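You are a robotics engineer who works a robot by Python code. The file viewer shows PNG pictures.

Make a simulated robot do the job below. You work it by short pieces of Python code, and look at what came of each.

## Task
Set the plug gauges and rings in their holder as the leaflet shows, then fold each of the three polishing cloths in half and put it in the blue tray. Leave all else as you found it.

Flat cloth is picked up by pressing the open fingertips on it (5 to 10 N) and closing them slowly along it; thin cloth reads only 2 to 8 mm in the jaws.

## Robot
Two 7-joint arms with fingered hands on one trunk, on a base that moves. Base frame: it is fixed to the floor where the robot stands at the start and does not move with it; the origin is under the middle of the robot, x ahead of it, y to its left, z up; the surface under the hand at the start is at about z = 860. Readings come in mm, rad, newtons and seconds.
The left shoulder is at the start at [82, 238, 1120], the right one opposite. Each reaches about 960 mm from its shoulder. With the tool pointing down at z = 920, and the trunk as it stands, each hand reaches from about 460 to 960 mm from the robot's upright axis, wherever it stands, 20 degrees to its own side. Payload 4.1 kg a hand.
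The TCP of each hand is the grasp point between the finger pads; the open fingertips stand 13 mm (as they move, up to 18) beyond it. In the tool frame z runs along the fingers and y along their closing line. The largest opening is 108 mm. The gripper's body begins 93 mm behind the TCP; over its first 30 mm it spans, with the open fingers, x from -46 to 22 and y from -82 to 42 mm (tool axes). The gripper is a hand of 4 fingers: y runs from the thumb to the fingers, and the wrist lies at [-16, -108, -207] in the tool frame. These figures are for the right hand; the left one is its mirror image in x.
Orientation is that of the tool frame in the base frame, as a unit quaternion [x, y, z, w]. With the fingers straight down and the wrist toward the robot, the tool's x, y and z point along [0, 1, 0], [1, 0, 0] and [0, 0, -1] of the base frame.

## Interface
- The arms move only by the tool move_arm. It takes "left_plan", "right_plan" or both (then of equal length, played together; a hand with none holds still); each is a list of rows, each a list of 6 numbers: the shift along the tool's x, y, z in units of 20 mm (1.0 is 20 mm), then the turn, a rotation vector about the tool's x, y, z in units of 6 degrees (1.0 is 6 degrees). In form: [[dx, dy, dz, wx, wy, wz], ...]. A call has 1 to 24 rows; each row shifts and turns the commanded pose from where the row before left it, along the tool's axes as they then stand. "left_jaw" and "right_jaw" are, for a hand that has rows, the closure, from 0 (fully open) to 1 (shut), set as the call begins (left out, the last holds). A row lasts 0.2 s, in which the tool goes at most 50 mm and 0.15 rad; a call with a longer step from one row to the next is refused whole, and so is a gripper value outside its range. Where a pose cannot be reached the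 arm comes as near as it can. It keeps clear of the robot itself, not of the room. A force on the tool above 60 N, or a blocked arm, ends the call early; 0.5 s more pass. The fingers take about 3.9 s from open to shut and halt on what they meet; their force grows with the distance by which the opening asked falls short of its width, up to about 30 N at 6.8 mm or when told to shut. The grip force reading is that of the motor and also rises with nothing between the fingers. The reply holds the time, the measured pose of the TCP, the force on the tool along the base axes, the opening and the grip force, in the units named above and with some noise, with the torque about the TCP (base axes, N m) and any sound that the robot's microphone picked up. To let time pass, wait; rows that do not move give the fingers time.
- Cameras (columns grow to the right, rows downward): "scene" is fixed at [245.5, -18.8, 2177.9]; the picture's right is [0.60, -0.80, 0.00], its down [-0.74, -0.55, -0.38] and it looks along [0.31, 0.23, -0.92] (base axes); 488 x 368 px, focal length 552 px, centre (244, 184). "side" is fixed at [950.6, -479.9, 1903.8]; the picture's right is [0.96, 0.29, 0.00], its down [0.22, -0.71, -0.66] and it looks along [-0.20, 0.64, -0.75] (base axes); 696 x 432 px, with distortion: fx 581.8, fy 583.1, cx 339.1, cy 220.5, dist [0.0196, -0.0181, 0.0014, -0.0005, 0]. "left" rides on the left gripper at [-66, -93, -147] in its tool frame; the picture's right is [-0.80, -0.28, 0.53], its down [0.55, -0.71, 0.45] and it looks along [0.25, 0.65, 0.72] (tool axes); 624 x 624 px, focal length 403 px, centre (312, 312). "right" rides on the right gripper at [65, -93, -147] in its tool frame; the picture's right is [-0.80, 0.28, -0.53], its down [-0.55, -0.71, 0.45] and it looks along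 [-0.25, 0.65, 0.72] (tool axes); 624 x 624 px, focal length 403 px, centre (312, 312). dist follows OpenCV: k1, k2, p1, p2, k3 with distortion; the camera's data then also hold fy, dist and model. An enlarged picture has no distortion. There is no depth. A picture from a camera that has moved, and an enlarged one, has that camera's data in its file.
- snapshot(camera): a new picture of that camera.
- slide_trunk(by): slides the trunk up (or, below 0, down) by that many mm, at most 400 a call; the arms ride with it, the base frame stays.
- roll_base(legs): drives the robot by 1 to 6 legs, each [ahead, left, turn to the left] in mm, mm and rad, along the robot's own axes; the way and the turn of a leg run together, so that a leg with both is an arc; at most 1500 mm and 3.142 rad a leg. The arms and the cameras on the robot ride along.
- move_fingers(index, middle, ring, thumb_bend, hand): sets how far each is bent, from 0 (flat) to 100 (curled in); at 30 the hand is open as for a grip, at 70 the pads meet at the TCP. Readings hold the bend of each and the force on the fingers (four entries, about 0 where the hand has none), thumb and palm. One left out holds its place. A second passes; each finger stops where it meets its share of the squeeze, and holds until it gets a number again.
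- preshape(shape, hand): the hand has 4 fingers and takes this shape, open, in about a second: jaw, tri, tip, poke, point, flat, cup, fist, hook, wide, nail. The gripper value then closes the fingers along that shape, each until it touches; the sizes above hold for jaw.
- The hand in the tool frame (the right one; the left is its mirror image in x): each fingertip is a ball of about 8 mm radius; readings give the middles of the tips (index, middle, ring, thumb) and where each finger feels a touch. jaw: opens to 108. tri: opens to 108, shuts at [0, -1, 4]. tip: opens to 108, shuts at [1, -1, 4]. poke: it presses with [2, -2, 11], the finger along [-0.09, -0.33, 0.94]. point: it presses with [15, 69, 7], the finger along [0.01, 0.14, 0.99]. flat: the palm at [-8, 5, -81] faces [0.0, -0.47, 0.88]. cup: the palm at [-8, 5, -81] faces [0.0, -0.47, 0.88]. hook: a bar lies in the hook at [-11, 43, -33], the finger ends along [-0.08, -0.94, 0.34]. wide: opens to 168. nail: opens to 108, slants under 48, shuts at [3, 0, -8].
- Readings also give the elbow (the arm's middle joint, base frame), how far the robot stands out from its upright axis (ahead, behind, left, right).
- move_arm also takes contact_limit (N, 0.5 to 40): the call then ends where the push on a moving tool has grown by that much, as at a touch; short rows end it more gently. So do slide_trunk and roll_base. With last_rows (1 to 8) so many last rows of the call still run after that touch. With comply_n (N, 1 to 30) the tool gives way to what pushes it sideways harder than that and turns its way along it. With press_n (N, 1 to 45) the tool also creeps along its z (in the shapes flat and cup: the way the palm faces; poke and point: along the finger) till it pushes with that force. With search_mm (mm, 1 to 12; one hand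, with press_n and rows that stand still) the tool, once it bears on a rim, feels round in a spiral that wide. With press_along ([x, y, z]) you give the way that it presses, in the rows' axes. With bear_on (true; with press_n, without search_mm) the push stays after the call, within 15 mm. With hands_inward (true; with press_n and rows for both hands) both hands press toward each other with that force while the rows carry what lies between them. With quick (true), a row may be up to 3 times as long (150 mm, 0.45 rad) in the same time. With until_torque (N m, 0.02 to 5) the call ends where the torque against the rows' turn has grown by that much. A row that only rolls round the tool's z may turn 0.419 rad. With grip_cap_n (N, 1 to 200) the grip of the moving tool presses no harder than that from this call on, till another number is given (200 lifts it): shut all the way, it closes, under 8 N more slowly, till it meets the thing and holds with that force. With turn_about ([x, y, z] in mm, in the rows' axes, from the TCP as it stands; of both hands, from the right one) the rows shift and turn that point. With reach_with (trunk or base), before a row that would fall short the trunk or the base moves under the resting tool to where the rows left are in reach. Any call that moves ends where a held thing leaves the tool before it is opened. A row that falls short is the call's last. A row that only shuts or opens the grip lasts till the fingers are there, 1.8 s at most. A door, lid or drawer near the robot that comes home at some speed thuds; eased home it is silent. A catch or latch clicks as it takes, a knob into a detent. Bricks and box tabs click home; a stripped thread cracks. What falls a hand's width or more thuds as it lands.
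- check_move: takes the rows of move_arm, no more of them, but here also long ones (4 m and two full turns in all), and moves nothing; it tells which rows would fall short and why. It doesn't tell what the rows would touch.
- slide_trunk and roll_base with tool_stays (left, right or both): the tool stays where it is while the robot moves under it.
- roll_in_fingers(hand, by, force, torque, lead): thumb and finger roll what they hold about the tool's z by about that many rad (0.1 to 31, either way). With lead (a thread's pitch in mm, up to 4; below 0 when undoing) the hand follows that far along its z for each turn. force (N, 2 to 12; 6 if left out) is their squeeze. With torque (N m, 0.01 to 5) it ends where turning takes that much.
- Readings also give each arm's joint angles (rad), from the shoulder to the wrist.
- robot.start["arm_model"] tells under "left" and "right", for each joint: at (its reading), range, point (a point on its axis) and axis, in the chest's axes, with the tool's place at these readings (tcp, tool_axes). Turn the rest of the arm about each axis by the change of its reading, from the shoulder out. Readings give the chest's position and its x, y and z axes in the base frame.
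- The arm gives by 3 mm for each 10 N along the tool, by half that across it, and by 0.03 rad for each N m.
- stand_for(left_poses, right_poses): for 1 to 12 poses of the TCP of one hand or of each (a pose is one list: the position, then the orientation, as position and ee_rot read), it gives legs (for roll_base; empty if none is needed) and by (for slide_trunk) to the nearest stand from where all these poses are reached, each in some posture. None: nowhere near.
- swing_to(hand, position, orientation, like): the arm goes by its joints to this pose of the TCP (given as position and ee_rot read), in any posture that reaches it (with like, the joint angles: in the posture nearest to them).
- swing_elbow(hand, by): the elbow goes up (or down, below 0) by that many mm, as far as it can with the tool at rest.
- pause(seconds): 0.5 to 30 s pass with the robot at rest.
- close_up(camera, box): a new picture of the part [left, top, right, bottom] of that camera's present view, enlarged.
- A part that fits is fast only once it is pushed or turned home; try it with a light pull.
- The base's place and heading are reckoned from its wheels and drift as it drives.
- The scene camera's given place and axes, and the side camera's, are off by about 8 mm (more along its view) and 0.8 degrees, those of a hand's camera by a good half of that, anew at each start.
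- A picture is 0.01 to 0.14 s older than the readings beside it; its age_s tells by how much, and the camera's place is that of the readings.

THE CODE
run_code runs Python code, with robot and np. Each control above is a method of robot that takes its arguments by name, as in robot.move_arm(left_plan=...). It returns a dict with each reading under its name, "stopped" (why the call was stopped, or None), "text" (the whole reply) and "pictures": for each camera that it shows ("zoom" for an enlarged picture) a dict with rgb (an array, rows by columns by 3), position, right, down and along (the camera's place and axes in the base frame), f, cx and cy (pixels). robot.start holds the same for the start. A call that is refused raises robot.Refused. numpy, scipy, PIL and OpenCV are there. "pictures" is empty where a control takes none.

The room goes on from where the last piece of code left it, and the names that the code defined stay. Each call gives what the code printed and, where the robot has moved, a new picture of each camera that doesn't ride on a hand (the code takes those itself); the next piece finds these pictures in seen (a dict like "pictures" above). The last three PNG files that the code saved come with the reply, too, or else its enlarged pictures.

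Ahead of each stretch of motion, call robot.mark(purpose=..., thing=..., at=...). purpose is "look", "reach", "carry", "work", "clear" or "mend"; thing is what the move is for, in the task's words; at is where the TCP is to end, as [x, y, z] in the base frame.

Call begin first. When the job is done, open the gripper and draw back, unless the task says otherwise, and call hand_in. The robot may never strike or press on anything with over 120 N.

Request:
begin()

```text
The code runs in /workdir/runs/start0.
time_s: 0.0
left_position: [532.8, 414.2, 1078.6]
left_ee_rot: [0.707, 0.707, -0.001, 0.0]
left_force: [0.0, 0.0, 0.0]
left_moment: [0.0, 0.0, 0.0]
left_finger_gap: 107.6
left_grip_force: 0.1
left_shape: jaw
left_bend: [30.0, 30.0, 30.0, 30.0]
left_finger forces: [0.1, 0.1, 0.0, 0.1, 0.1, 0.0]
left_fingertips: [[-9.8, 61.6, 3.9], [10.4, 61.9, 3.8], [27.6, 62.1, 0.3], [6.7, -60.5, 3.0]]
left_joint angles: [0.553, 1.311, 0.086, 2.267, 1.304, -1.749, 0.798]
left_elbow: [214.0, 595.0, 1069.0]
right_position: [562.1, 3.5, 1106.7]
right_ee_rot: [0.707, 0.707, -0.001, 0.0]
right_force: [0.0, 0.0, 0.0]
right_moment: [0.0, 0.0, 0.0]
right_finger_gap: 107.9
right_grip_force: 0.0
right_shape: jaw
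right_bend: [30.0, 30.0, 30.0, 30.0]
right_finger forces: [0.1, 0.1, 0.0, 0.1, 0.0, 0.1]
right_fingertips: [[10.0, 61.4, 4.3], [-9.5, 61.5, 4.5], [-27.6, 62.2, 0.0], [-6.8, -61.2, 1.5]]
right_joint angles: [1.775, 0.756, -1.068, 1.766, -1.847, 1.689, -1.794]
right_elbow: [437.0, -343.0, 1268.0]
trunk travel left (down, up): [-624.0, 316.0]
robot x, y, heading: [1.8, -0.1, 0.004]
stands out: [640.0, 290.0, 680.0, 410.0]
chest position: [4.2, 1.7, 1117.0]
chest axes: [[1.0, 0.0, -0.0038], [0.0, 1.0, -0.0016], [0.0038, 0.0016, 1.0]]
at 0 s; pictures: scene, side
```

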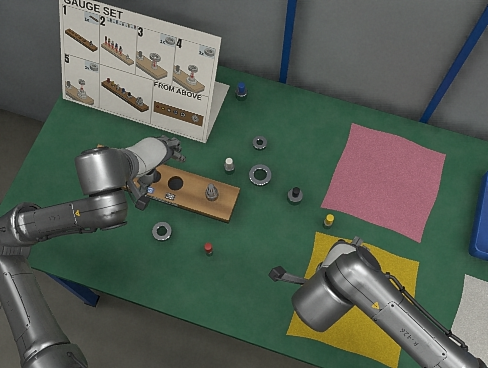

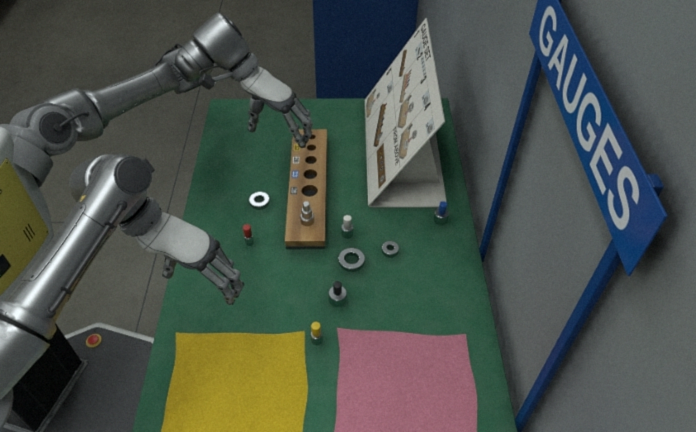

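```python
import numpy as np, cv2
from PIL import Image
print(robot.start.keys())
def save(p,name,scale=1):
    im=Image.fromarray(np.asarray(p['rgb']).astype(np.uint8))
    if scale!=1: im=im.resize((int(im.width*scale),int(im.height*scale)),Image.LANCZOS)
    im.save(name)
r=robot.close_up(camera='scene',box=[50,0,235,145]); z=r['pictures']['zoom']; print({k:v for k,v in z.items() if k!='rgb'}, z['rgb'].shape); save(z,'a.png')
r=robot.snapshot(camera='left'); print(r['pictures'].keys()); L0=r['pictures']['left']; save(L0,'b.png')
r=robot.snapshot(camera='right'); R0=r['pictures']['right']; save(R0,'c.png')
print({k:v for k,v in L0.items() if k!='rgb'})
print(robot.start['arm_model'])
```

```text
dict_keys(['stopped', 'text', 'time_s', 'left_position', 'left_ee_rot', 'left_force', 'left_moment', 'left_finger_gap', 'left_grip_force', 'left_shape', 'left_bend', 'left_finger forces', 'left_fingertips', 'left_joint angles', 'left_elbow', 'right_position', 'right_ee_rot', 'right_force', 'right_moment', 'right_finger_gap', 'right_grip_force', 'right_shape', 'right_bend', 'right_finger forces', 'right_fingertips', 'right_joint angles', 'right_elbow', 'trunk travel left (down, up)', 'robot x, y, heading', 'stands out', 'chest position', 'chest axes', 'pictures', 'arm_model'])
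{'position': array([ 245.5,  -18.8, 2177.9]), 'right': array([ 0.5967, -0.8025,  0.    ]), 'down': array([-0.7406, -0.5507, -0.3849]), 'along': array([ 0.3089,  0.2297, -0.9229]), 'f': 1401.9, 'cx': 501.6, 'cy': 467.0, 'age_s': 0.029} (368, 488, 3)
dict_keys(['left'])
{'position': array([ 440.2,  348. , 1226.5]), 'right': array([-0.2834, -0.7973, -0.533 ]), 'down': array([-0.7052,  0.5498, -0.4476]), 'along': array([ 0.6499,  0.2491, -0.7181]), 'f': 403.2, 'cx': 312.0, 'cy': 312.0, 'age_s': 0.022}
{'left': {'at': [0.55379, 1.31144, 0.08622, 2.26701, 1.30306, -1.74812, 0.79709], 'range': [[-1.15192, 2.96706], [-0.40143, 2.56563], [-2.56563, 2.56563], [0.03491, 2.51327], [-2.86234, 2.86234], [-2.00713, 2.00713], [-3.00197, 3.00197]], 'point': [[65.8, 163.9, 0.8], [77.2, 236.5, 4.1], [109.3, 344.9, -16.4], [209.8, 593.6, -46.0], [279.3, 539.3, 20.2], [415.0, 426.6, 173.5], [448.4, 426.7, 129.8]], 'axis': [[0.0011, -0.9549, -0.297], [0.8486, -0.1562, 0.5054], [-0.2798, -0.9434, 0.1781], [0.5204, -0.3049, -0.7976], [-0.4396, 0.7051, -0.5564], [-0.5683, -0.6981, -0.4356], [-0.6071, -0.0017, 0.7946]], 'slides': [False, False, False, False, False, False, False], 'tcp': [524.6, 410.8, -32.8], 'tool_axes': [[-0.0003, 1.0, 0.0019], [1.0, 0.0003, 0.0066], [0.0066, 0.0019, -1.0]]}, 'right': {'at': [1.77483, 0.7552, -1.06849, 1.7668, -1.84708, 1.68983, -1.79367], 'range': [[-1.15192, 2.96706], [-0.40143, 2.56563], [-2.56563, 2.56563], [0.03491, 2.51327], [-2.86234, 2.86234], [-2.00713, 2.00713], [-3.00197, 3.00197]], 'point': [[65.8, -167.4, 0.3], [87.0, -233.3, 25.3], [187.9, -275.4, 60.5], [432.1, -344.9, 151.9], [471.8, -248.3, 187.5], [444.2, -16.6, 200.5], [477.6, -16.5, 156.7]], 'axis': [[-0.0011, -0.9558, 0.294], [0.2062, -0.2879, -0.9352], [0.8784, -0.3667, 0.3066], [-0.3883,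 -0.1736, 0.905], [0.1022, 0.9679, 0.2295], [-0.7751, 0.2221, -0.5915], [0.6069, 0.0017, -0.7948]], 'slides': [False, False, False, False, False, False, False], 'tcp': [553.7, 0.1, -5.8], 'tool_axes': [[-0.0001, 1.0, 0.002], [1.0, 0.0001, 0.0064], [0.0064, 0.002, -1.0]]}}
at 0 s; pictures: a.png, b.png, c.png
```

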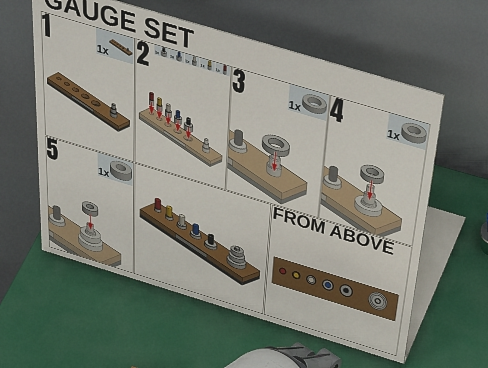

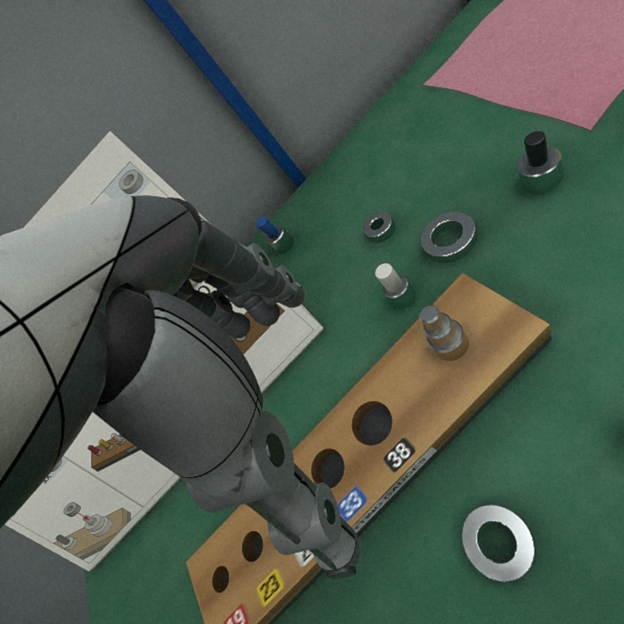

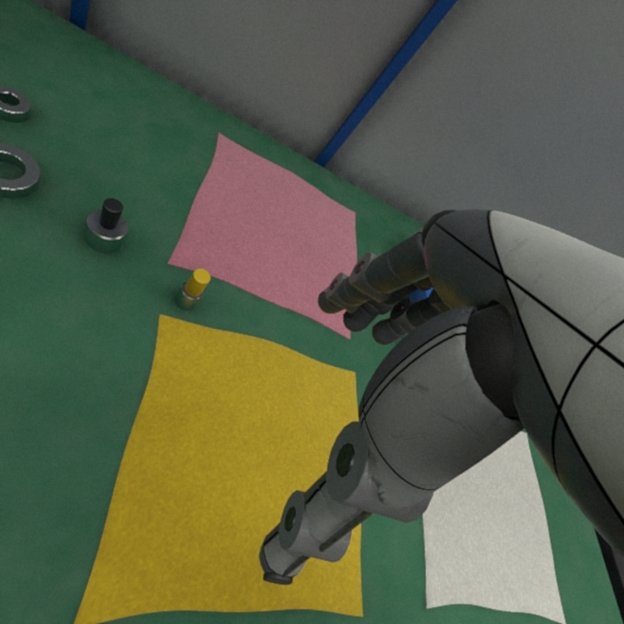

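```python
def zoom(cam,box,name=None,scale=1):
    z=robot.close_up(camera=cam,box=list(map(float,box)))['pictures']['zoom']
    if name: save(z,name,scale)
    return z
z1=zoom('scene',[95,10,160,75],'a.png',2)
z2=zoom('scene',[140,25,225,100],'b.png',2)
z3=zoom('scene',[95,70,215,135],'c.png',2)
```

```text
at 0 s; pictures: a.png, b.png, c.png
```

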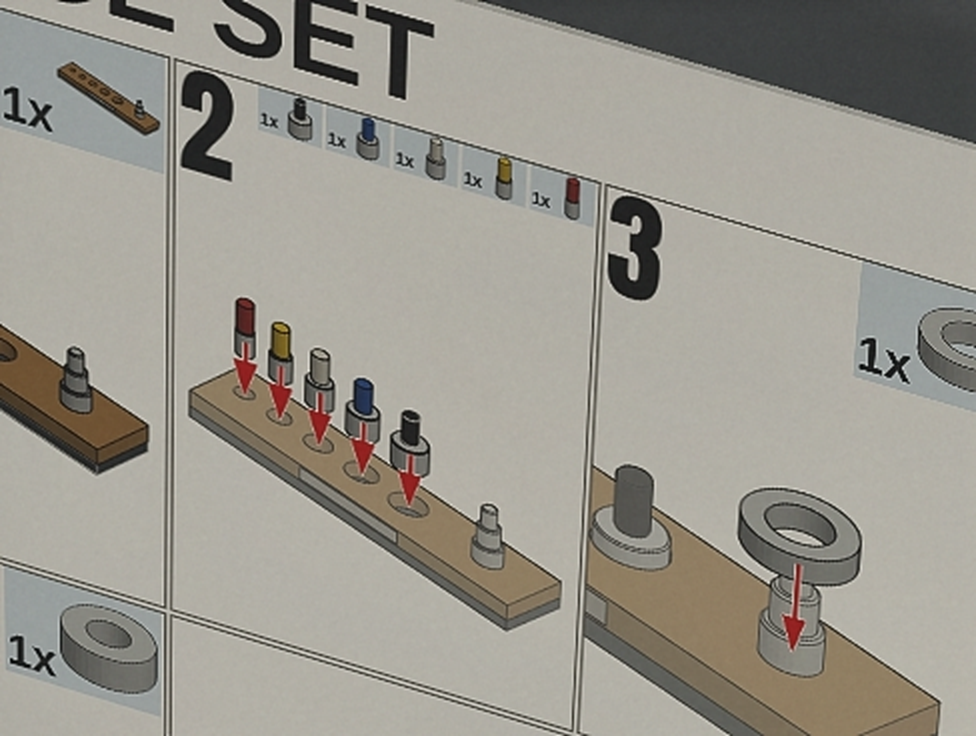

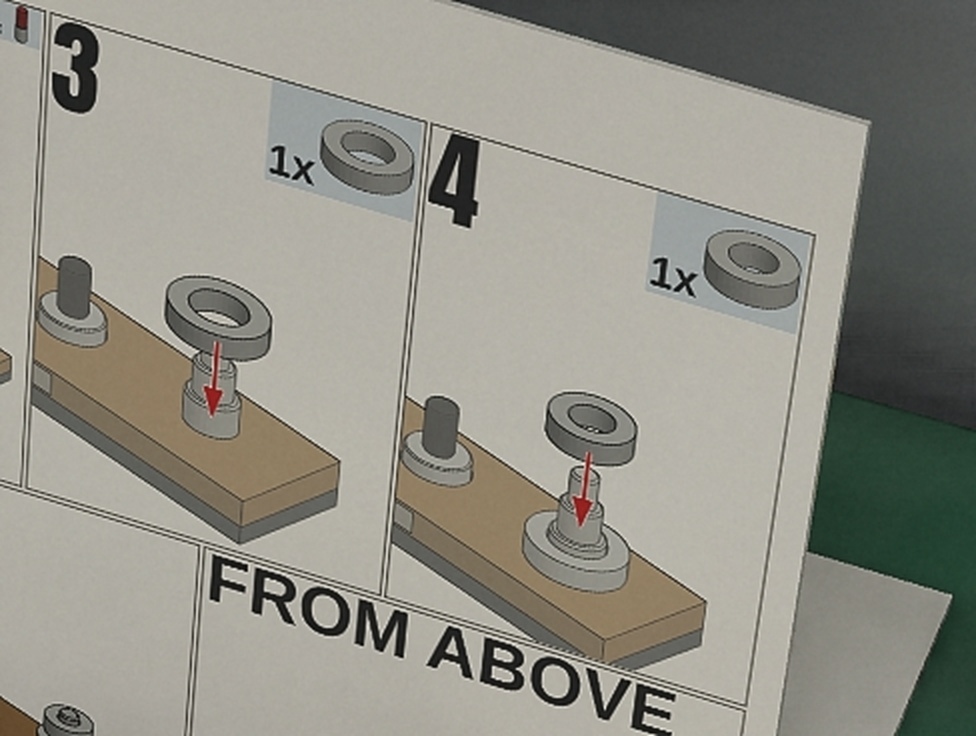

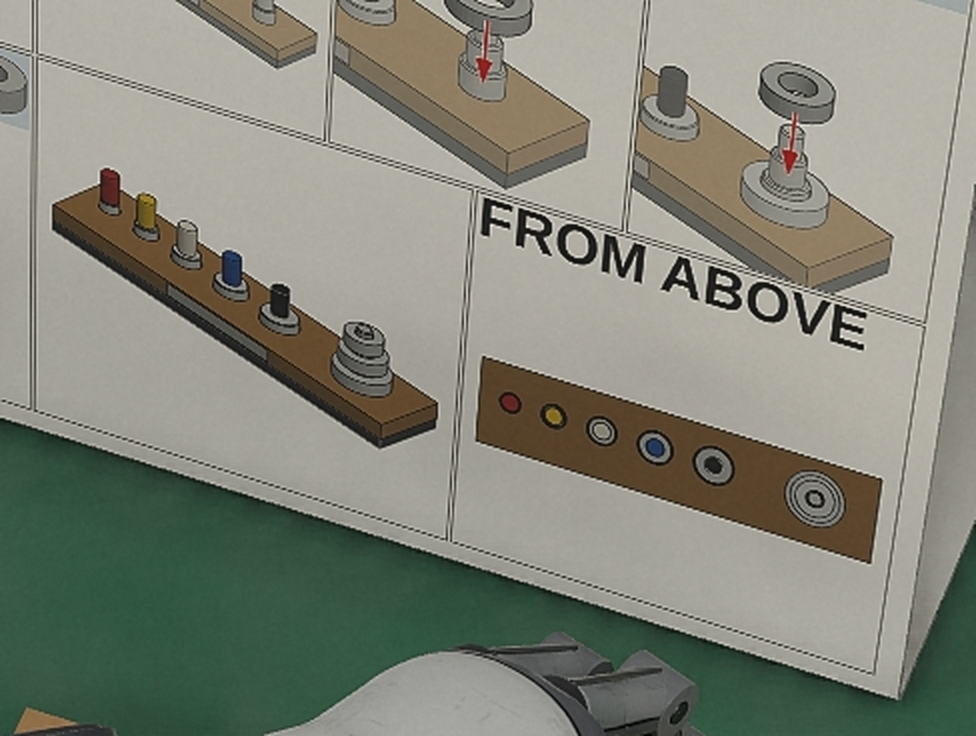

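```python
S0=robot.start['pictures']['scene']; D0=robot.start['pictures']['side']
print({k:v for k,v in D0.items() if k!='rgb'})
zs1=zoom('scene',[130,120,310,265],'a.png',2)
zd1=zoom('side',[230,120,460,350],'b.png',1.5)
print(zd1['rgb'].shape,{k:v for k,v in zd1.items() if k!='rgb'})
zs2=zoom('scene',[280,100,488,368],'c.png',2)
```

```text
{'position': array([ 950.6, -479.9, 1903.8]), 'right': array([0.9559, 0.2937, 0.    ]), 'down': array([ 0.2194, -0.7139, -0.6649]), 'along': array([-0.1953,  0.6356, -0.7469]), 'f': 581.8, 'cx': 339.1, 'cy': 220.5, 'fy': 583.1, 'dist': array([ 0.0196, -0.0181,  0.0014, -0.0005,  0.    ]), 'model': 'radial', 'age_s': 0.034}
(434, 696, 3) {'position': array([ 950.6, -479.9, 1903.8]), 'right': array([0.9559, 0.2937, 0.    ]), 'down': array([ 0.2194, -0.7139, -0.6649]), 'along': array([-0.1953,  0.6356, -0.7469]), 'f': 1101.8, 'cx': 336.6, 'cy': 189.9, 'age_s': 0.034}
at 0 s; pictures: a.png, b.png, c.png
```

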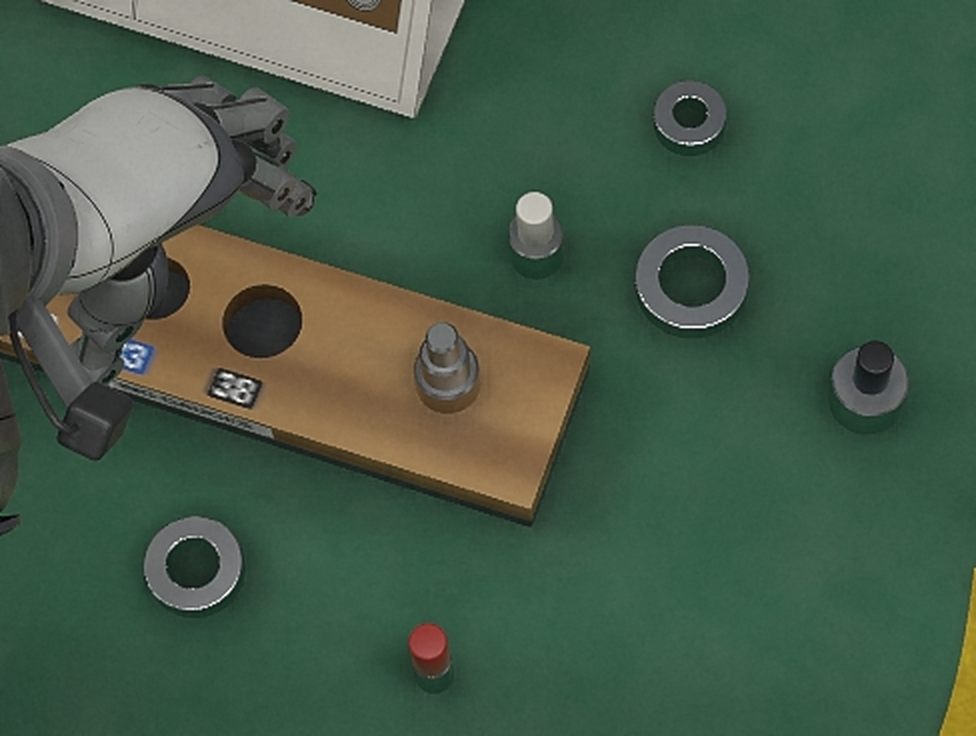

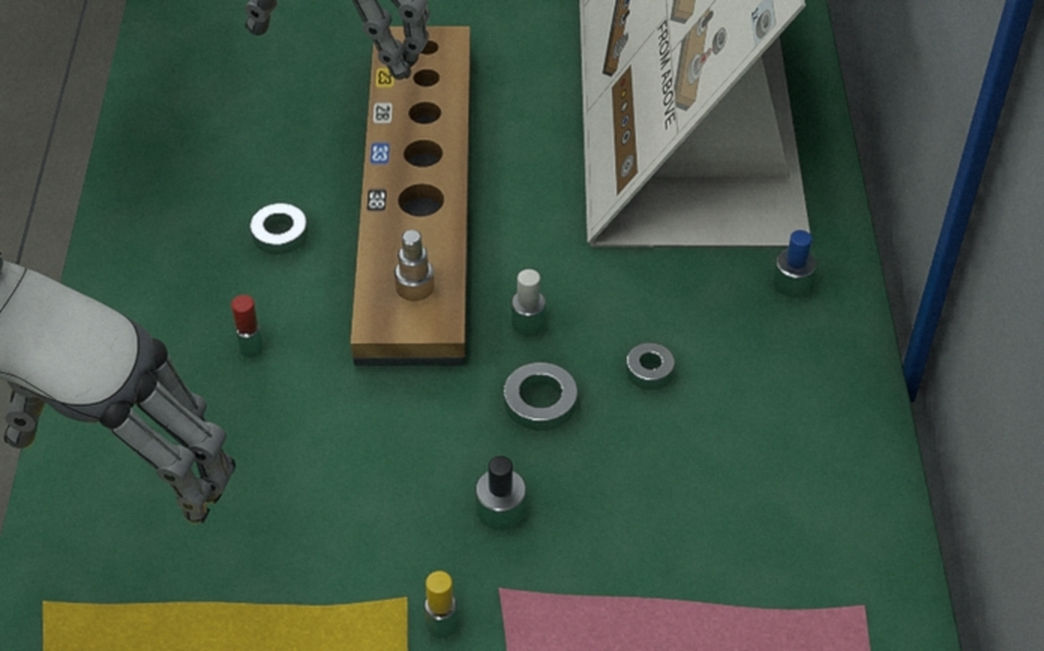

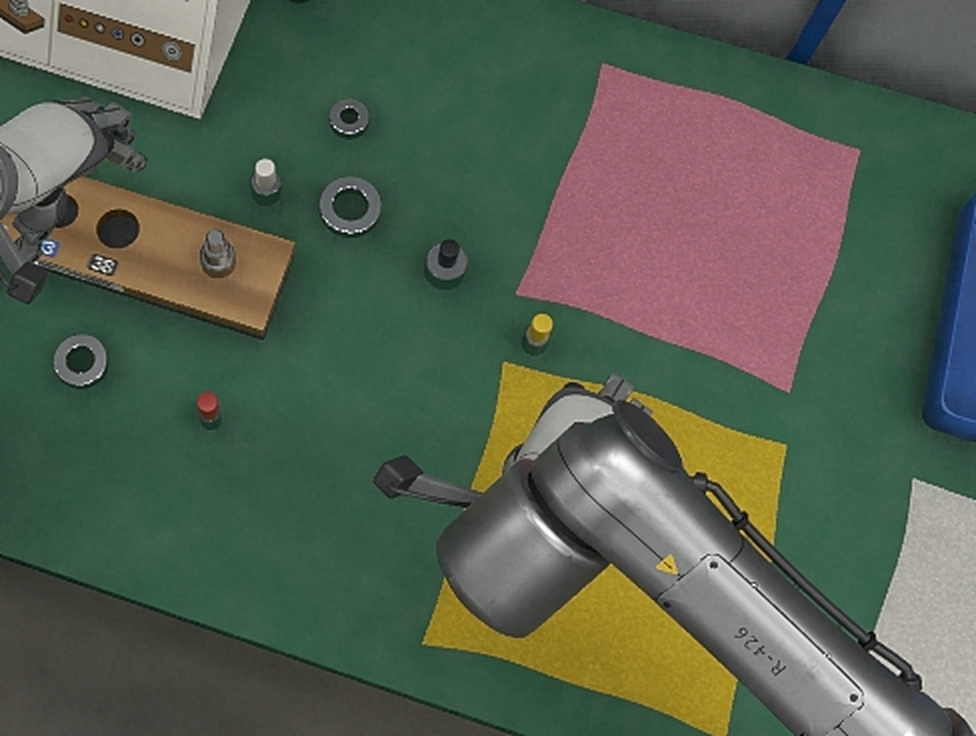

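```python
from scipy.spatial.transform import Rotation as Rot
from scipy.optimize import least_squares
def camR(c): return np.array([c['right'],c['down'],c['along']],float)
def ray(c,u,v):
    x=(u-c['cx'])/c['f']; y=(v-c['cy'])/c.get('fy',c['f'])
    if 'dist' in c:
        K=np.array([[c['f'],0,c['cx']],[0,c['fy'],c['cy']],[0,0,1]])
        x,y=cv2.undistortPoints(np.array([[[u,v]]],float),K,np.array(c['dist']))[0,0]
    d=camR(c).T@np.array([x,y,1.]); return np.array(c['position'],float),d/np.linalg.norm(d)
def onz(c,u,v,z):
    o,d=ray(c,u,v); return o+d*(z-o[2])/d[2]
def proj(c,P):
    P=np.atleast_2d(P).astype(float); q=(P-c['position'])@camR(c).T
    x=q[:,0]/q[:,2]; y=q[:,1]/q[:,2]
    if 'dist' in c:
        k1,k2,p1,p2,k3=c['dist']; r2=x*x+y*y; s=1+k1*r2+k2*r2**2+k3*r2**3
        x,y=x*s+2*p1*x*y+p2*(r2+2*x*x), y*s+p1*(r2+2*y*y)+2*p2*x*y
    return np.stack([c['f']*x+c['cx'],c.get('fy',c['f'])*y+c['cy']],1)
def tri(rays):
    A=np.zeros((3,3));b=np.zeros(3)
    for o,d in rays:
        M=np.eye(3)-np.outer(d,d);A+=M;b+=M@o
    P=np.linalg.solve(A,b); return P,[np.linalg.norm(np.cross(P-o,d)) for o,d in rays]
np.set_printoptions(precision=1,suppress=True,linewidth=160)
pts={'red':dict(S=(428/2,641/2),D=(243/1.5,302/1.5)),
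'white':dict(S=(534/2,207/2),D=(528/1.5,276/1.5),L=(384,271)),
'black':dict(S=(876/2,357/2),D=(500/1.5,465/1.5),L=(535,139),R=(112,206)),
'post':dict(S=(441/2,337/2),D=(412/1.5,236/1.5),L=(428,314)),
'ringL':dict(S=(692/2,276/2),D=(541/1.5,391/1.5),L=(448,234)),
'ringM':dict(S=(193/2,563/2),D=(278/1.5,223/1.5),L=(498,542)),
'ringS':dict(S=(690/2,114/2),D=(650/1.5,361/1.5),L=(378,224),R=(9,100)),
'h38':dict(S=(262/2,320/2),D=(421/1.5,200/1.5),L=(372,423)),
'c1':dict(S=(590/2,347/2),D=(465/1.5,344/1.5),L=(464,274)),
'c2':dict(S=(532/2,510/2),D=(351/1.5,343/1.5),L=(550,325)),
'blue':dict(D=(800/1.5,236/1.5),L=(262,222)),
'yellow':dict(D=(439/1.5,579/1.5),R=(202,276)),
}
cams=dict(S=zs1,D=zd1,L=L0,R=R0)
rough={}
for k,v in pts.items():
    P,e=tri([ray(cams[c],*uv) for c,uv in v.items()]); rough[k]=P; print(k,P,np.array(e))
for nm,c,uvs in [('pink',S0,[(352,124),(445,154),(420,241),(321,206)]),('yellow',S0,[(316,232),(419,261),(398,367),(287,334)]),('white',S0,[(465,274),(452,330)]),('tray',S0,[(470,255),(486,172)]),('table edge',S0,[(30,267),(300,367),(240,68),(486,135)]),('leaflet',S0,[(206,142),(63,99),(229,84)])]:
    print(nm,[onz(c,*uv,860) for uv in uvs])
```

```text
red [494.9 274.7 915.6] [8.3 8.3]
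white [703.7 367.3 919.8] [9.3 6.1 3.5]
black [738.2 185.1 917.2] [7.6 5.6 2.5 3.1]
post [612.4 353.1 952.1] [10.4  5.8  4.8]
ringL [736.9 293.1 873.6] [8.8 6.3 2.9]
ringM [469.4 402.8 870.5] [11.4  6.7  5.3]
ringS [812.4 345.9 875.6] [10.3  6.2  2.7  4.2]
h38 [584.7 448.  892.3] [11.1  5.9  5.4]
c1 [669.6 307.8 890.5] [9.5 6.2 3.5]
c2 [583.9 281.  890.5] [10.1  6.2  4. ]
blue [908.1 474.5 921.8] [2.3 2.3]
yellow [728.5  79.6 921.9] [4.2 4.2]
pink [array([1002.4,  179.6,  860. ]), array([1072.8,  -66.1,  860. ]), array([ 824.1, -132.2,  860. ]), array([754.8, 115.9, 860. ])]
yellow [array([689.7,  87.7, 860. ]), array([ 778.2, -155.5,  860. ]), array([ 533.9, -240.2,  860. ]), array([443.4,   3.9, 860. ])]
white [array([ 816.4, -260.9,  860. ]), array([ 680. , -299.2,  860. ])]
tray [array([ 866. , -248.4,  860. ]), array([1090.5, -177.2,  860. ])]
table edge [array([200.4, 596.4, 860. ]), array([401.1, -61.6, 860. ]), array([965.6, 530.8, 860. ]), array([1188.6, -127.1,  860. ])]
leaflet [array([723.6, 463.1, 860. ]), array([592.4, 862.2, 860. ]), array([904.7, 523.6, 860. ])]
at 0 s; pictures: none, as the robot has not moved
```

```python
base=dict(scene=S0,side=D0,left=L0,right=R0)
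SZ=dict(scene=(488,368),side=(696,432),left=(624,624),right=(624,624))
def zoom_at(cam,P,mag=6,c=None):
    c=c or base[cam]
    u,v=proj(c,P)[0]; W,H=SZ[cam]
    if not(0<=u<W and 0<=v<H): return None
    w,h=W/mag/2,H/mag/2
    u=np.clip(u,w,W-w); v=np.clip(v,h,H-h)
    return zoom(cam,[u-w,v-h,u+w,v+h])
def crop(z,P,size=300,scale=1):
    u,v=proj(z,P)[0]; H,W=z['rgb'].shape[:2]
    x0=int(np.clip(round(u-size/2),0,W-size)); y0=int(np.clip(round(v-size/2),0,H-size))
    c=dict(z); im=np.asarray(z['rgb'])[y0:y0+size,x0:x0+size].astype(np.uint8)
    c['rgb']=cv2.resize(im,None,fx=scale,fy=scale,interpolation=cv2.INTER_CUBIC) if scale!=1 else im.copy()
    c['f']=z['f']*scale; c['cx']=(z['cx']-x0)*scale; c['cy']=(z['cy']-y0)*scale
    return c
def sheet(ims,name,cols=4,labels=None):
    h=max(i.shape[0] for i in ims); w=max(i.shape[1] for i in ims); rows=(len(ims)+cols-1)//cols
    out=np.zeros((rows*h,cols*w,3),np.uint8)
    for k,i in enumerate(ims):
        r,c=divmod(k,cols); out[r*h:r*h+i.shape[0],c*w:c*w+i.shape[1]]=i
        if labels: cv2.putText(out,labels[k],(c*w+4,r*h+16),0,0.5,(255,255,0),1)
    Image.fromarray(out).save(name)
Z={}
names=['red','yellow','white','blue','black','post','ringL','ringM','ringS','h38','c1','c2']
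for cam in base:
    for n in names:
        P=rough[n].copy()
        if n in('red','yellow','white','blue','black','post'): P[2]-=28
        z=zoom_at(cam,P)
        if z is not None: Z[cam,n]=(z,P)
for cam,f in [('scene','a.png'),('side','b.png')]:
    ks=[k for k in Z if k[0]==cam]
    sheet([crop(*Z[k],size=250,scale=1.2)['rgb'] for k in ks],f,4,[k[1] for k in ks])
ks=[k for k in Z if k[0] in('left','right')]
sheet([crop(*Z[k],size=600,scale=0.5)['rgb'] for k in ks],'c.png',4,[k[0]+k[1] for k in ks])
print({k:(v[0]['f'],v[0]['rgb'].shape) for k,v in Z.items() if k[1]=='black'})
```

```text
{('scene', 'black'): (3310.8, (368, 488, 3)), ('side', 'black'): (3492.0, (434, 696, 3)), ('left', 'black'): (2419.0, (624, 624, 3)), ('right', 'black'): (2419.0, (624, 624, 3))}
at 0 s; pictures: a.png, b.png, c.png
```

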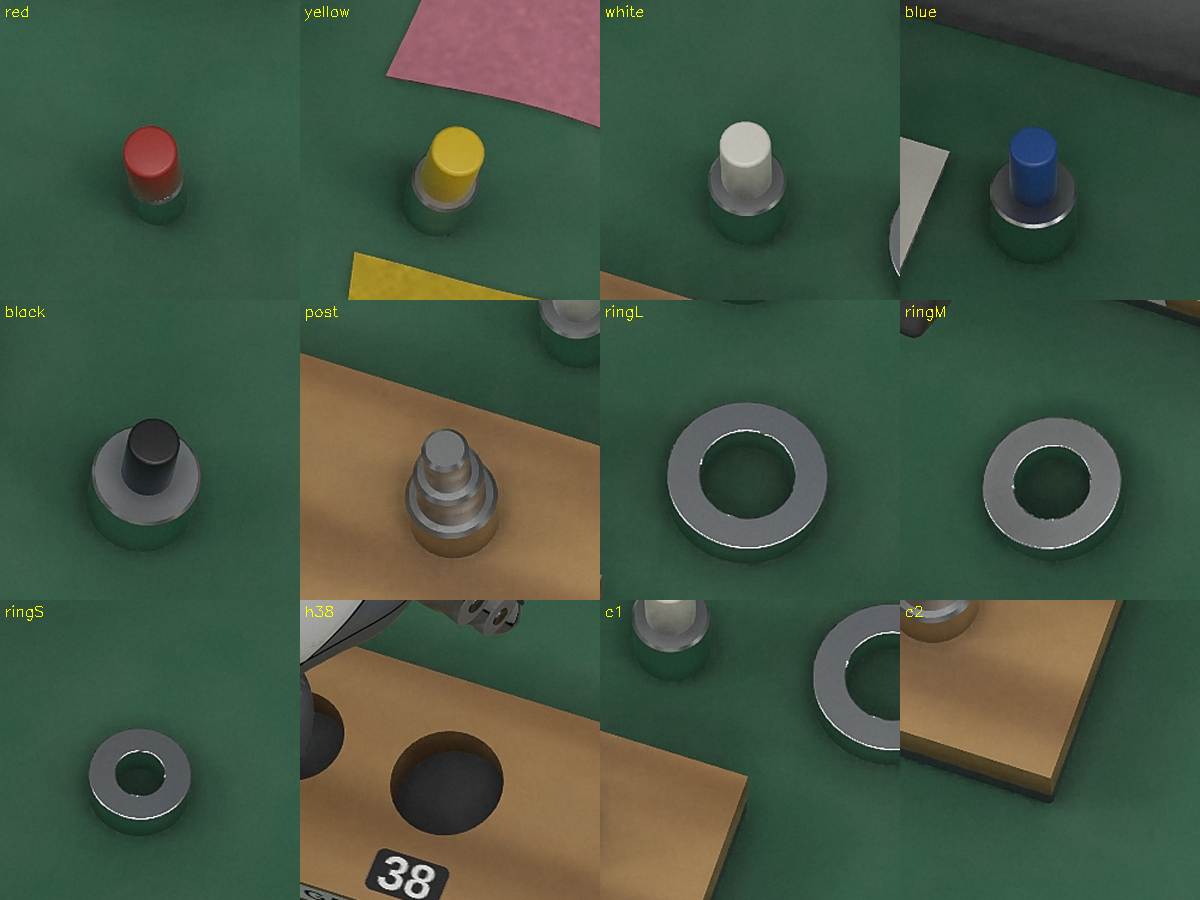

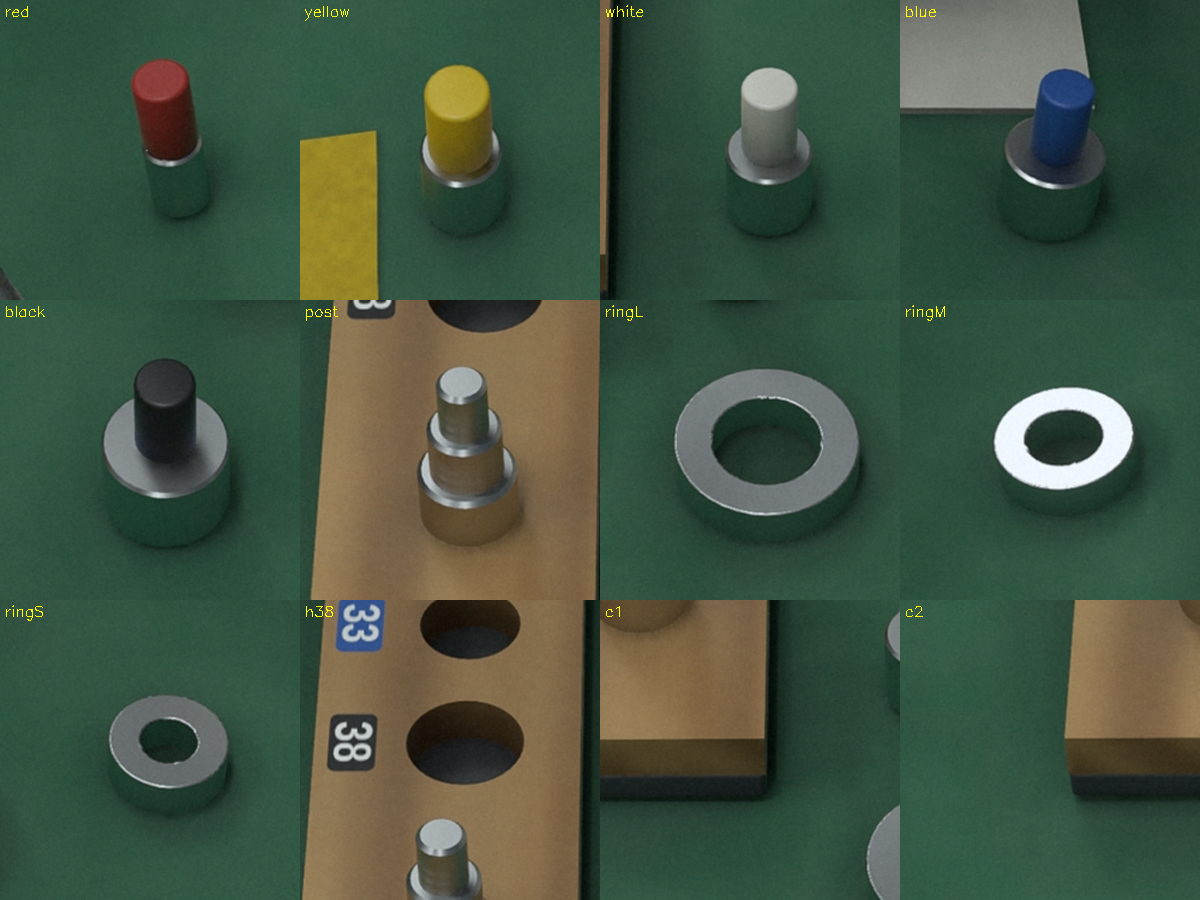

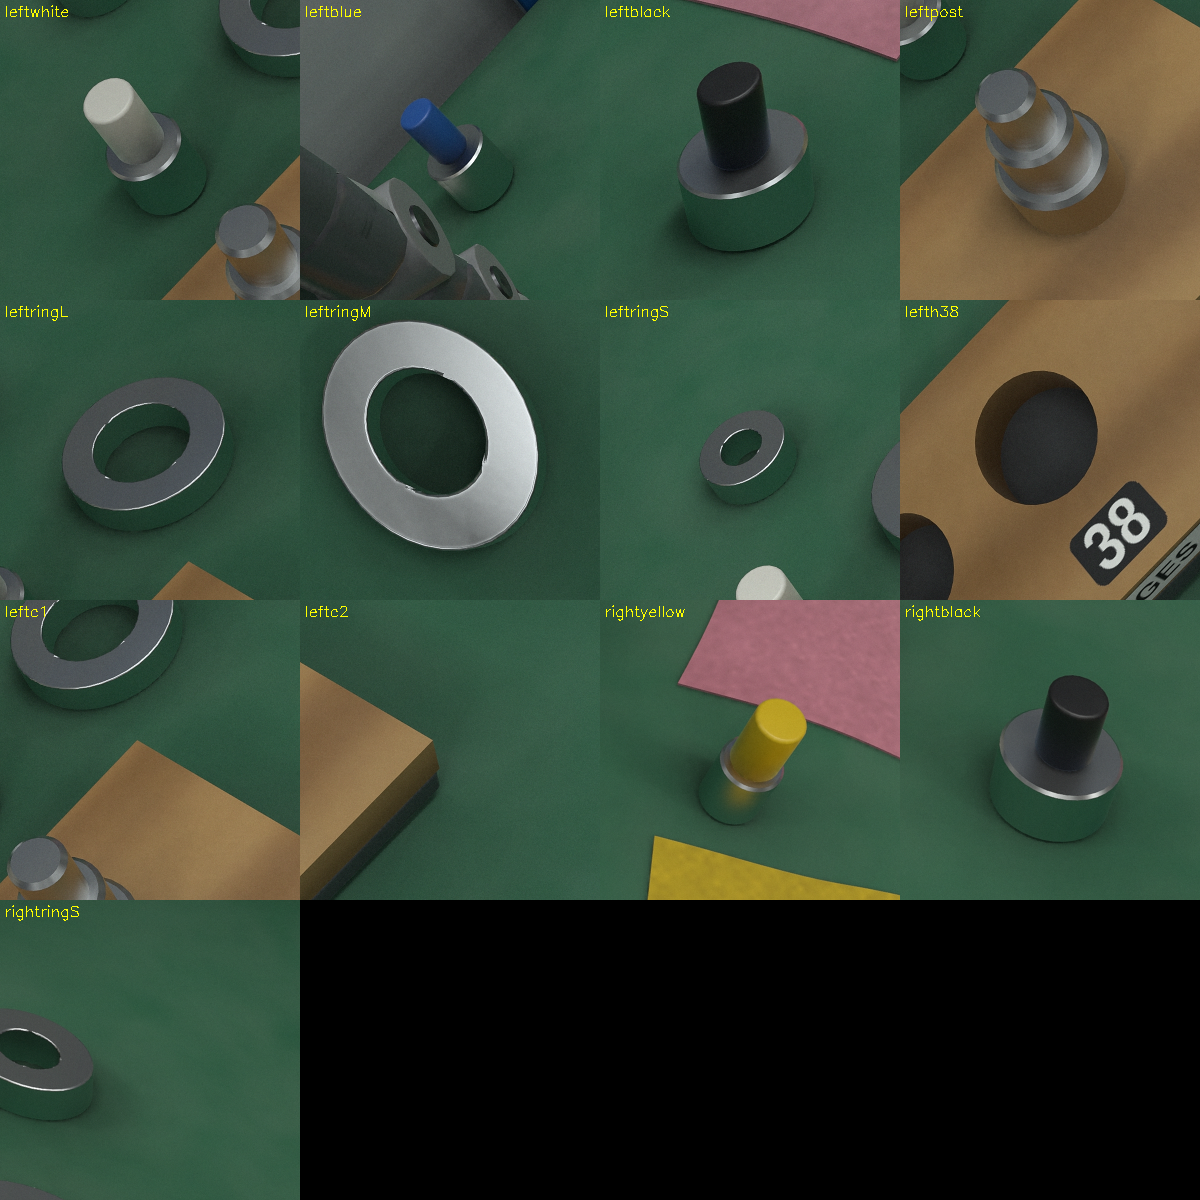

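```python
OBS=[]  # (camera key, picture dict, point name, u, v)
def addsheet(camkey,keys,picks,size,scale,cols=4):
    T=int(size*scale)
    for name,(x,y) in picks:
        k=keys[int(y//T)*cols+int(x//T)]
        c=crop(*Z[k],size=size,scale=scale); c.pop('rgb')
        OBS.append((k[0],c,name,x%T+0.5,y%T+0.5))
addsheet('scene',[k for k in Z if k[0]=='scene'],[('red',(151,150)),('yellow',(458,150)),('white',(746,144)),('blue',(1034,147)),('black',(154,442)),('post',(446,449)),('ringL',(747.5,475)),('ringM',(1052,483)),('ringS',(140,773.5)),('h38',(447,783)),('c1',(747,776)),('c2',(1050,778)),('pk0',(386,75)),('ye1',(355,253))],250,1.2)
addsheet('side',[k for k in Z if k[0]=='side'],[('red',(161,80)),('yellow',(458,89)),('white',(769.5,89)),('blue',(1067,88)),('black',(165,383)),('post',(462,383)),('ringL',(767.5,441)),('ringM',(1064,437)),('ringS',(169,740)),('h38',(465,742)),('c1',(766,739)),('c2',(1065,738)),('ye1',(376,131))],250,1.2)
addsheet('h',[k for k in Z if k[0] in('left','right')],[('white',(108,101)),('blue',(416,114)),('black',(729,83)),('post',(1004,94)),('ringL',(142,443)),('ringM',(428,432)),('ringS',(741,447)),('h38',(1036,438)),('c1',(137,741)),('c2',(432,740)),('yellow',(781,720)),('black',(1078,698)),('ringS',(30,1048)),('pk0',(678,684)),('ye1',(655,836))],600,0.5)
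za=zoom('side',[255,115,375,190],'a.png',1.5)
zb=zoom('side',[0,230,300,432],'b.png',1.5)
zc=zoom('left',[170,440,360,624],'c.png',1.5)
```

```text
at 0 s; pictures: a.png, b.png, c.png
```

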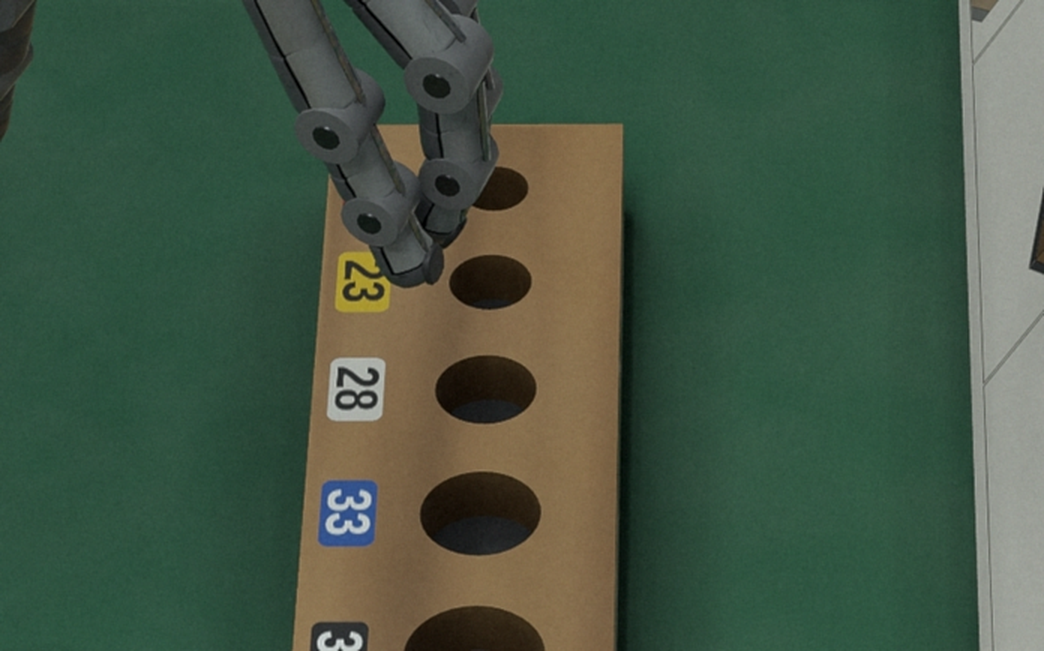

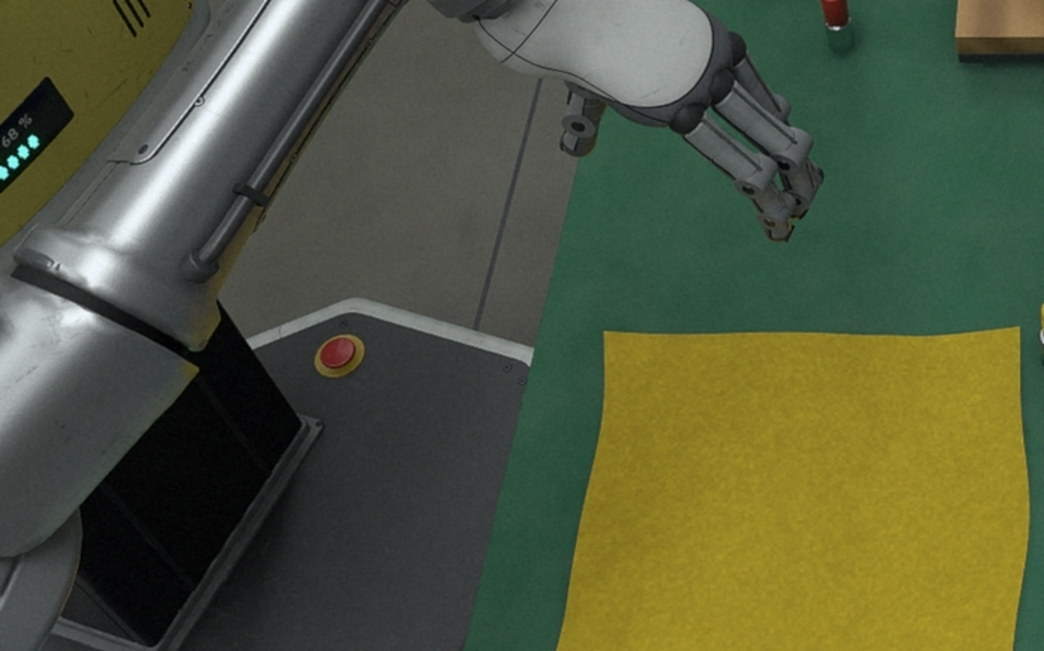

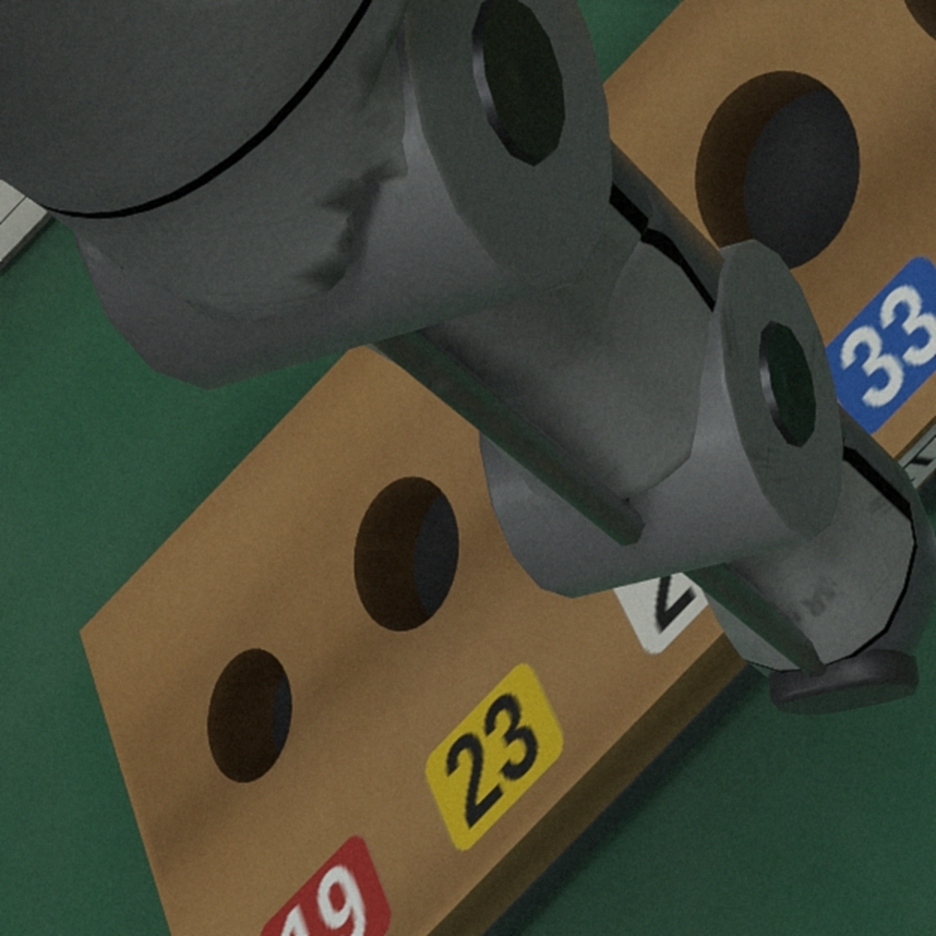

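```python
def addobs(cam,z,picks,scale=1):
    c={k:v for k,v in z.items() if k!='rgb'}
    for n,(x,y) in picks.items(): OBS.append((cam,c,n,(x+0.5)/scale,(y+0.5)/scale))
addobs('side',za,{'c4':(623,124),'h23':(490.5,282),'h28':(486,389),'h33':(480.5,513.5)},1.5)
addobs('left',zc,{'c4':(79,633),'h19':(250,715.5),'h23':(407,553.5),'h33':(778,170)},1.5)
addobs('side',zb,{'ye0':(604,331)},1.5)
corn={'pk0':(754.8,115.9,860),'pk1':(1002.4,179.6,860),'pk2':(1072.8,-66.1,860),'pk3':(824.1,-132.2,860),'ye0':(443.4,3.9,860),'ye1':(689.7,87.7,860),'ye2':(778.2,-155.5,860),'ye3':(533.9,-240.2,860),'wh1':(816.4,-260.9,860),'lf0':(723.6,463.1,860),'lf1':(592.4,862.2,860),'lf2':(904.7,523.6,860)}
Z2={}
for cam in base:
    for n,P in corn.items():
        z=zoom_at(cam,P,mag=4)
        if z is not None: Z2[cam,n]=(z,np.array(P,float))
ks2=list(Z2.keys()); print(len(ks2))
sheet([crop(*Z2[k],size=200,scale=1)['rgb'] for k in ks2],'a.png',6,[k[0]+k[1] for k in ks2])
```

```text
32
at 0 s; pictures: a.png
```

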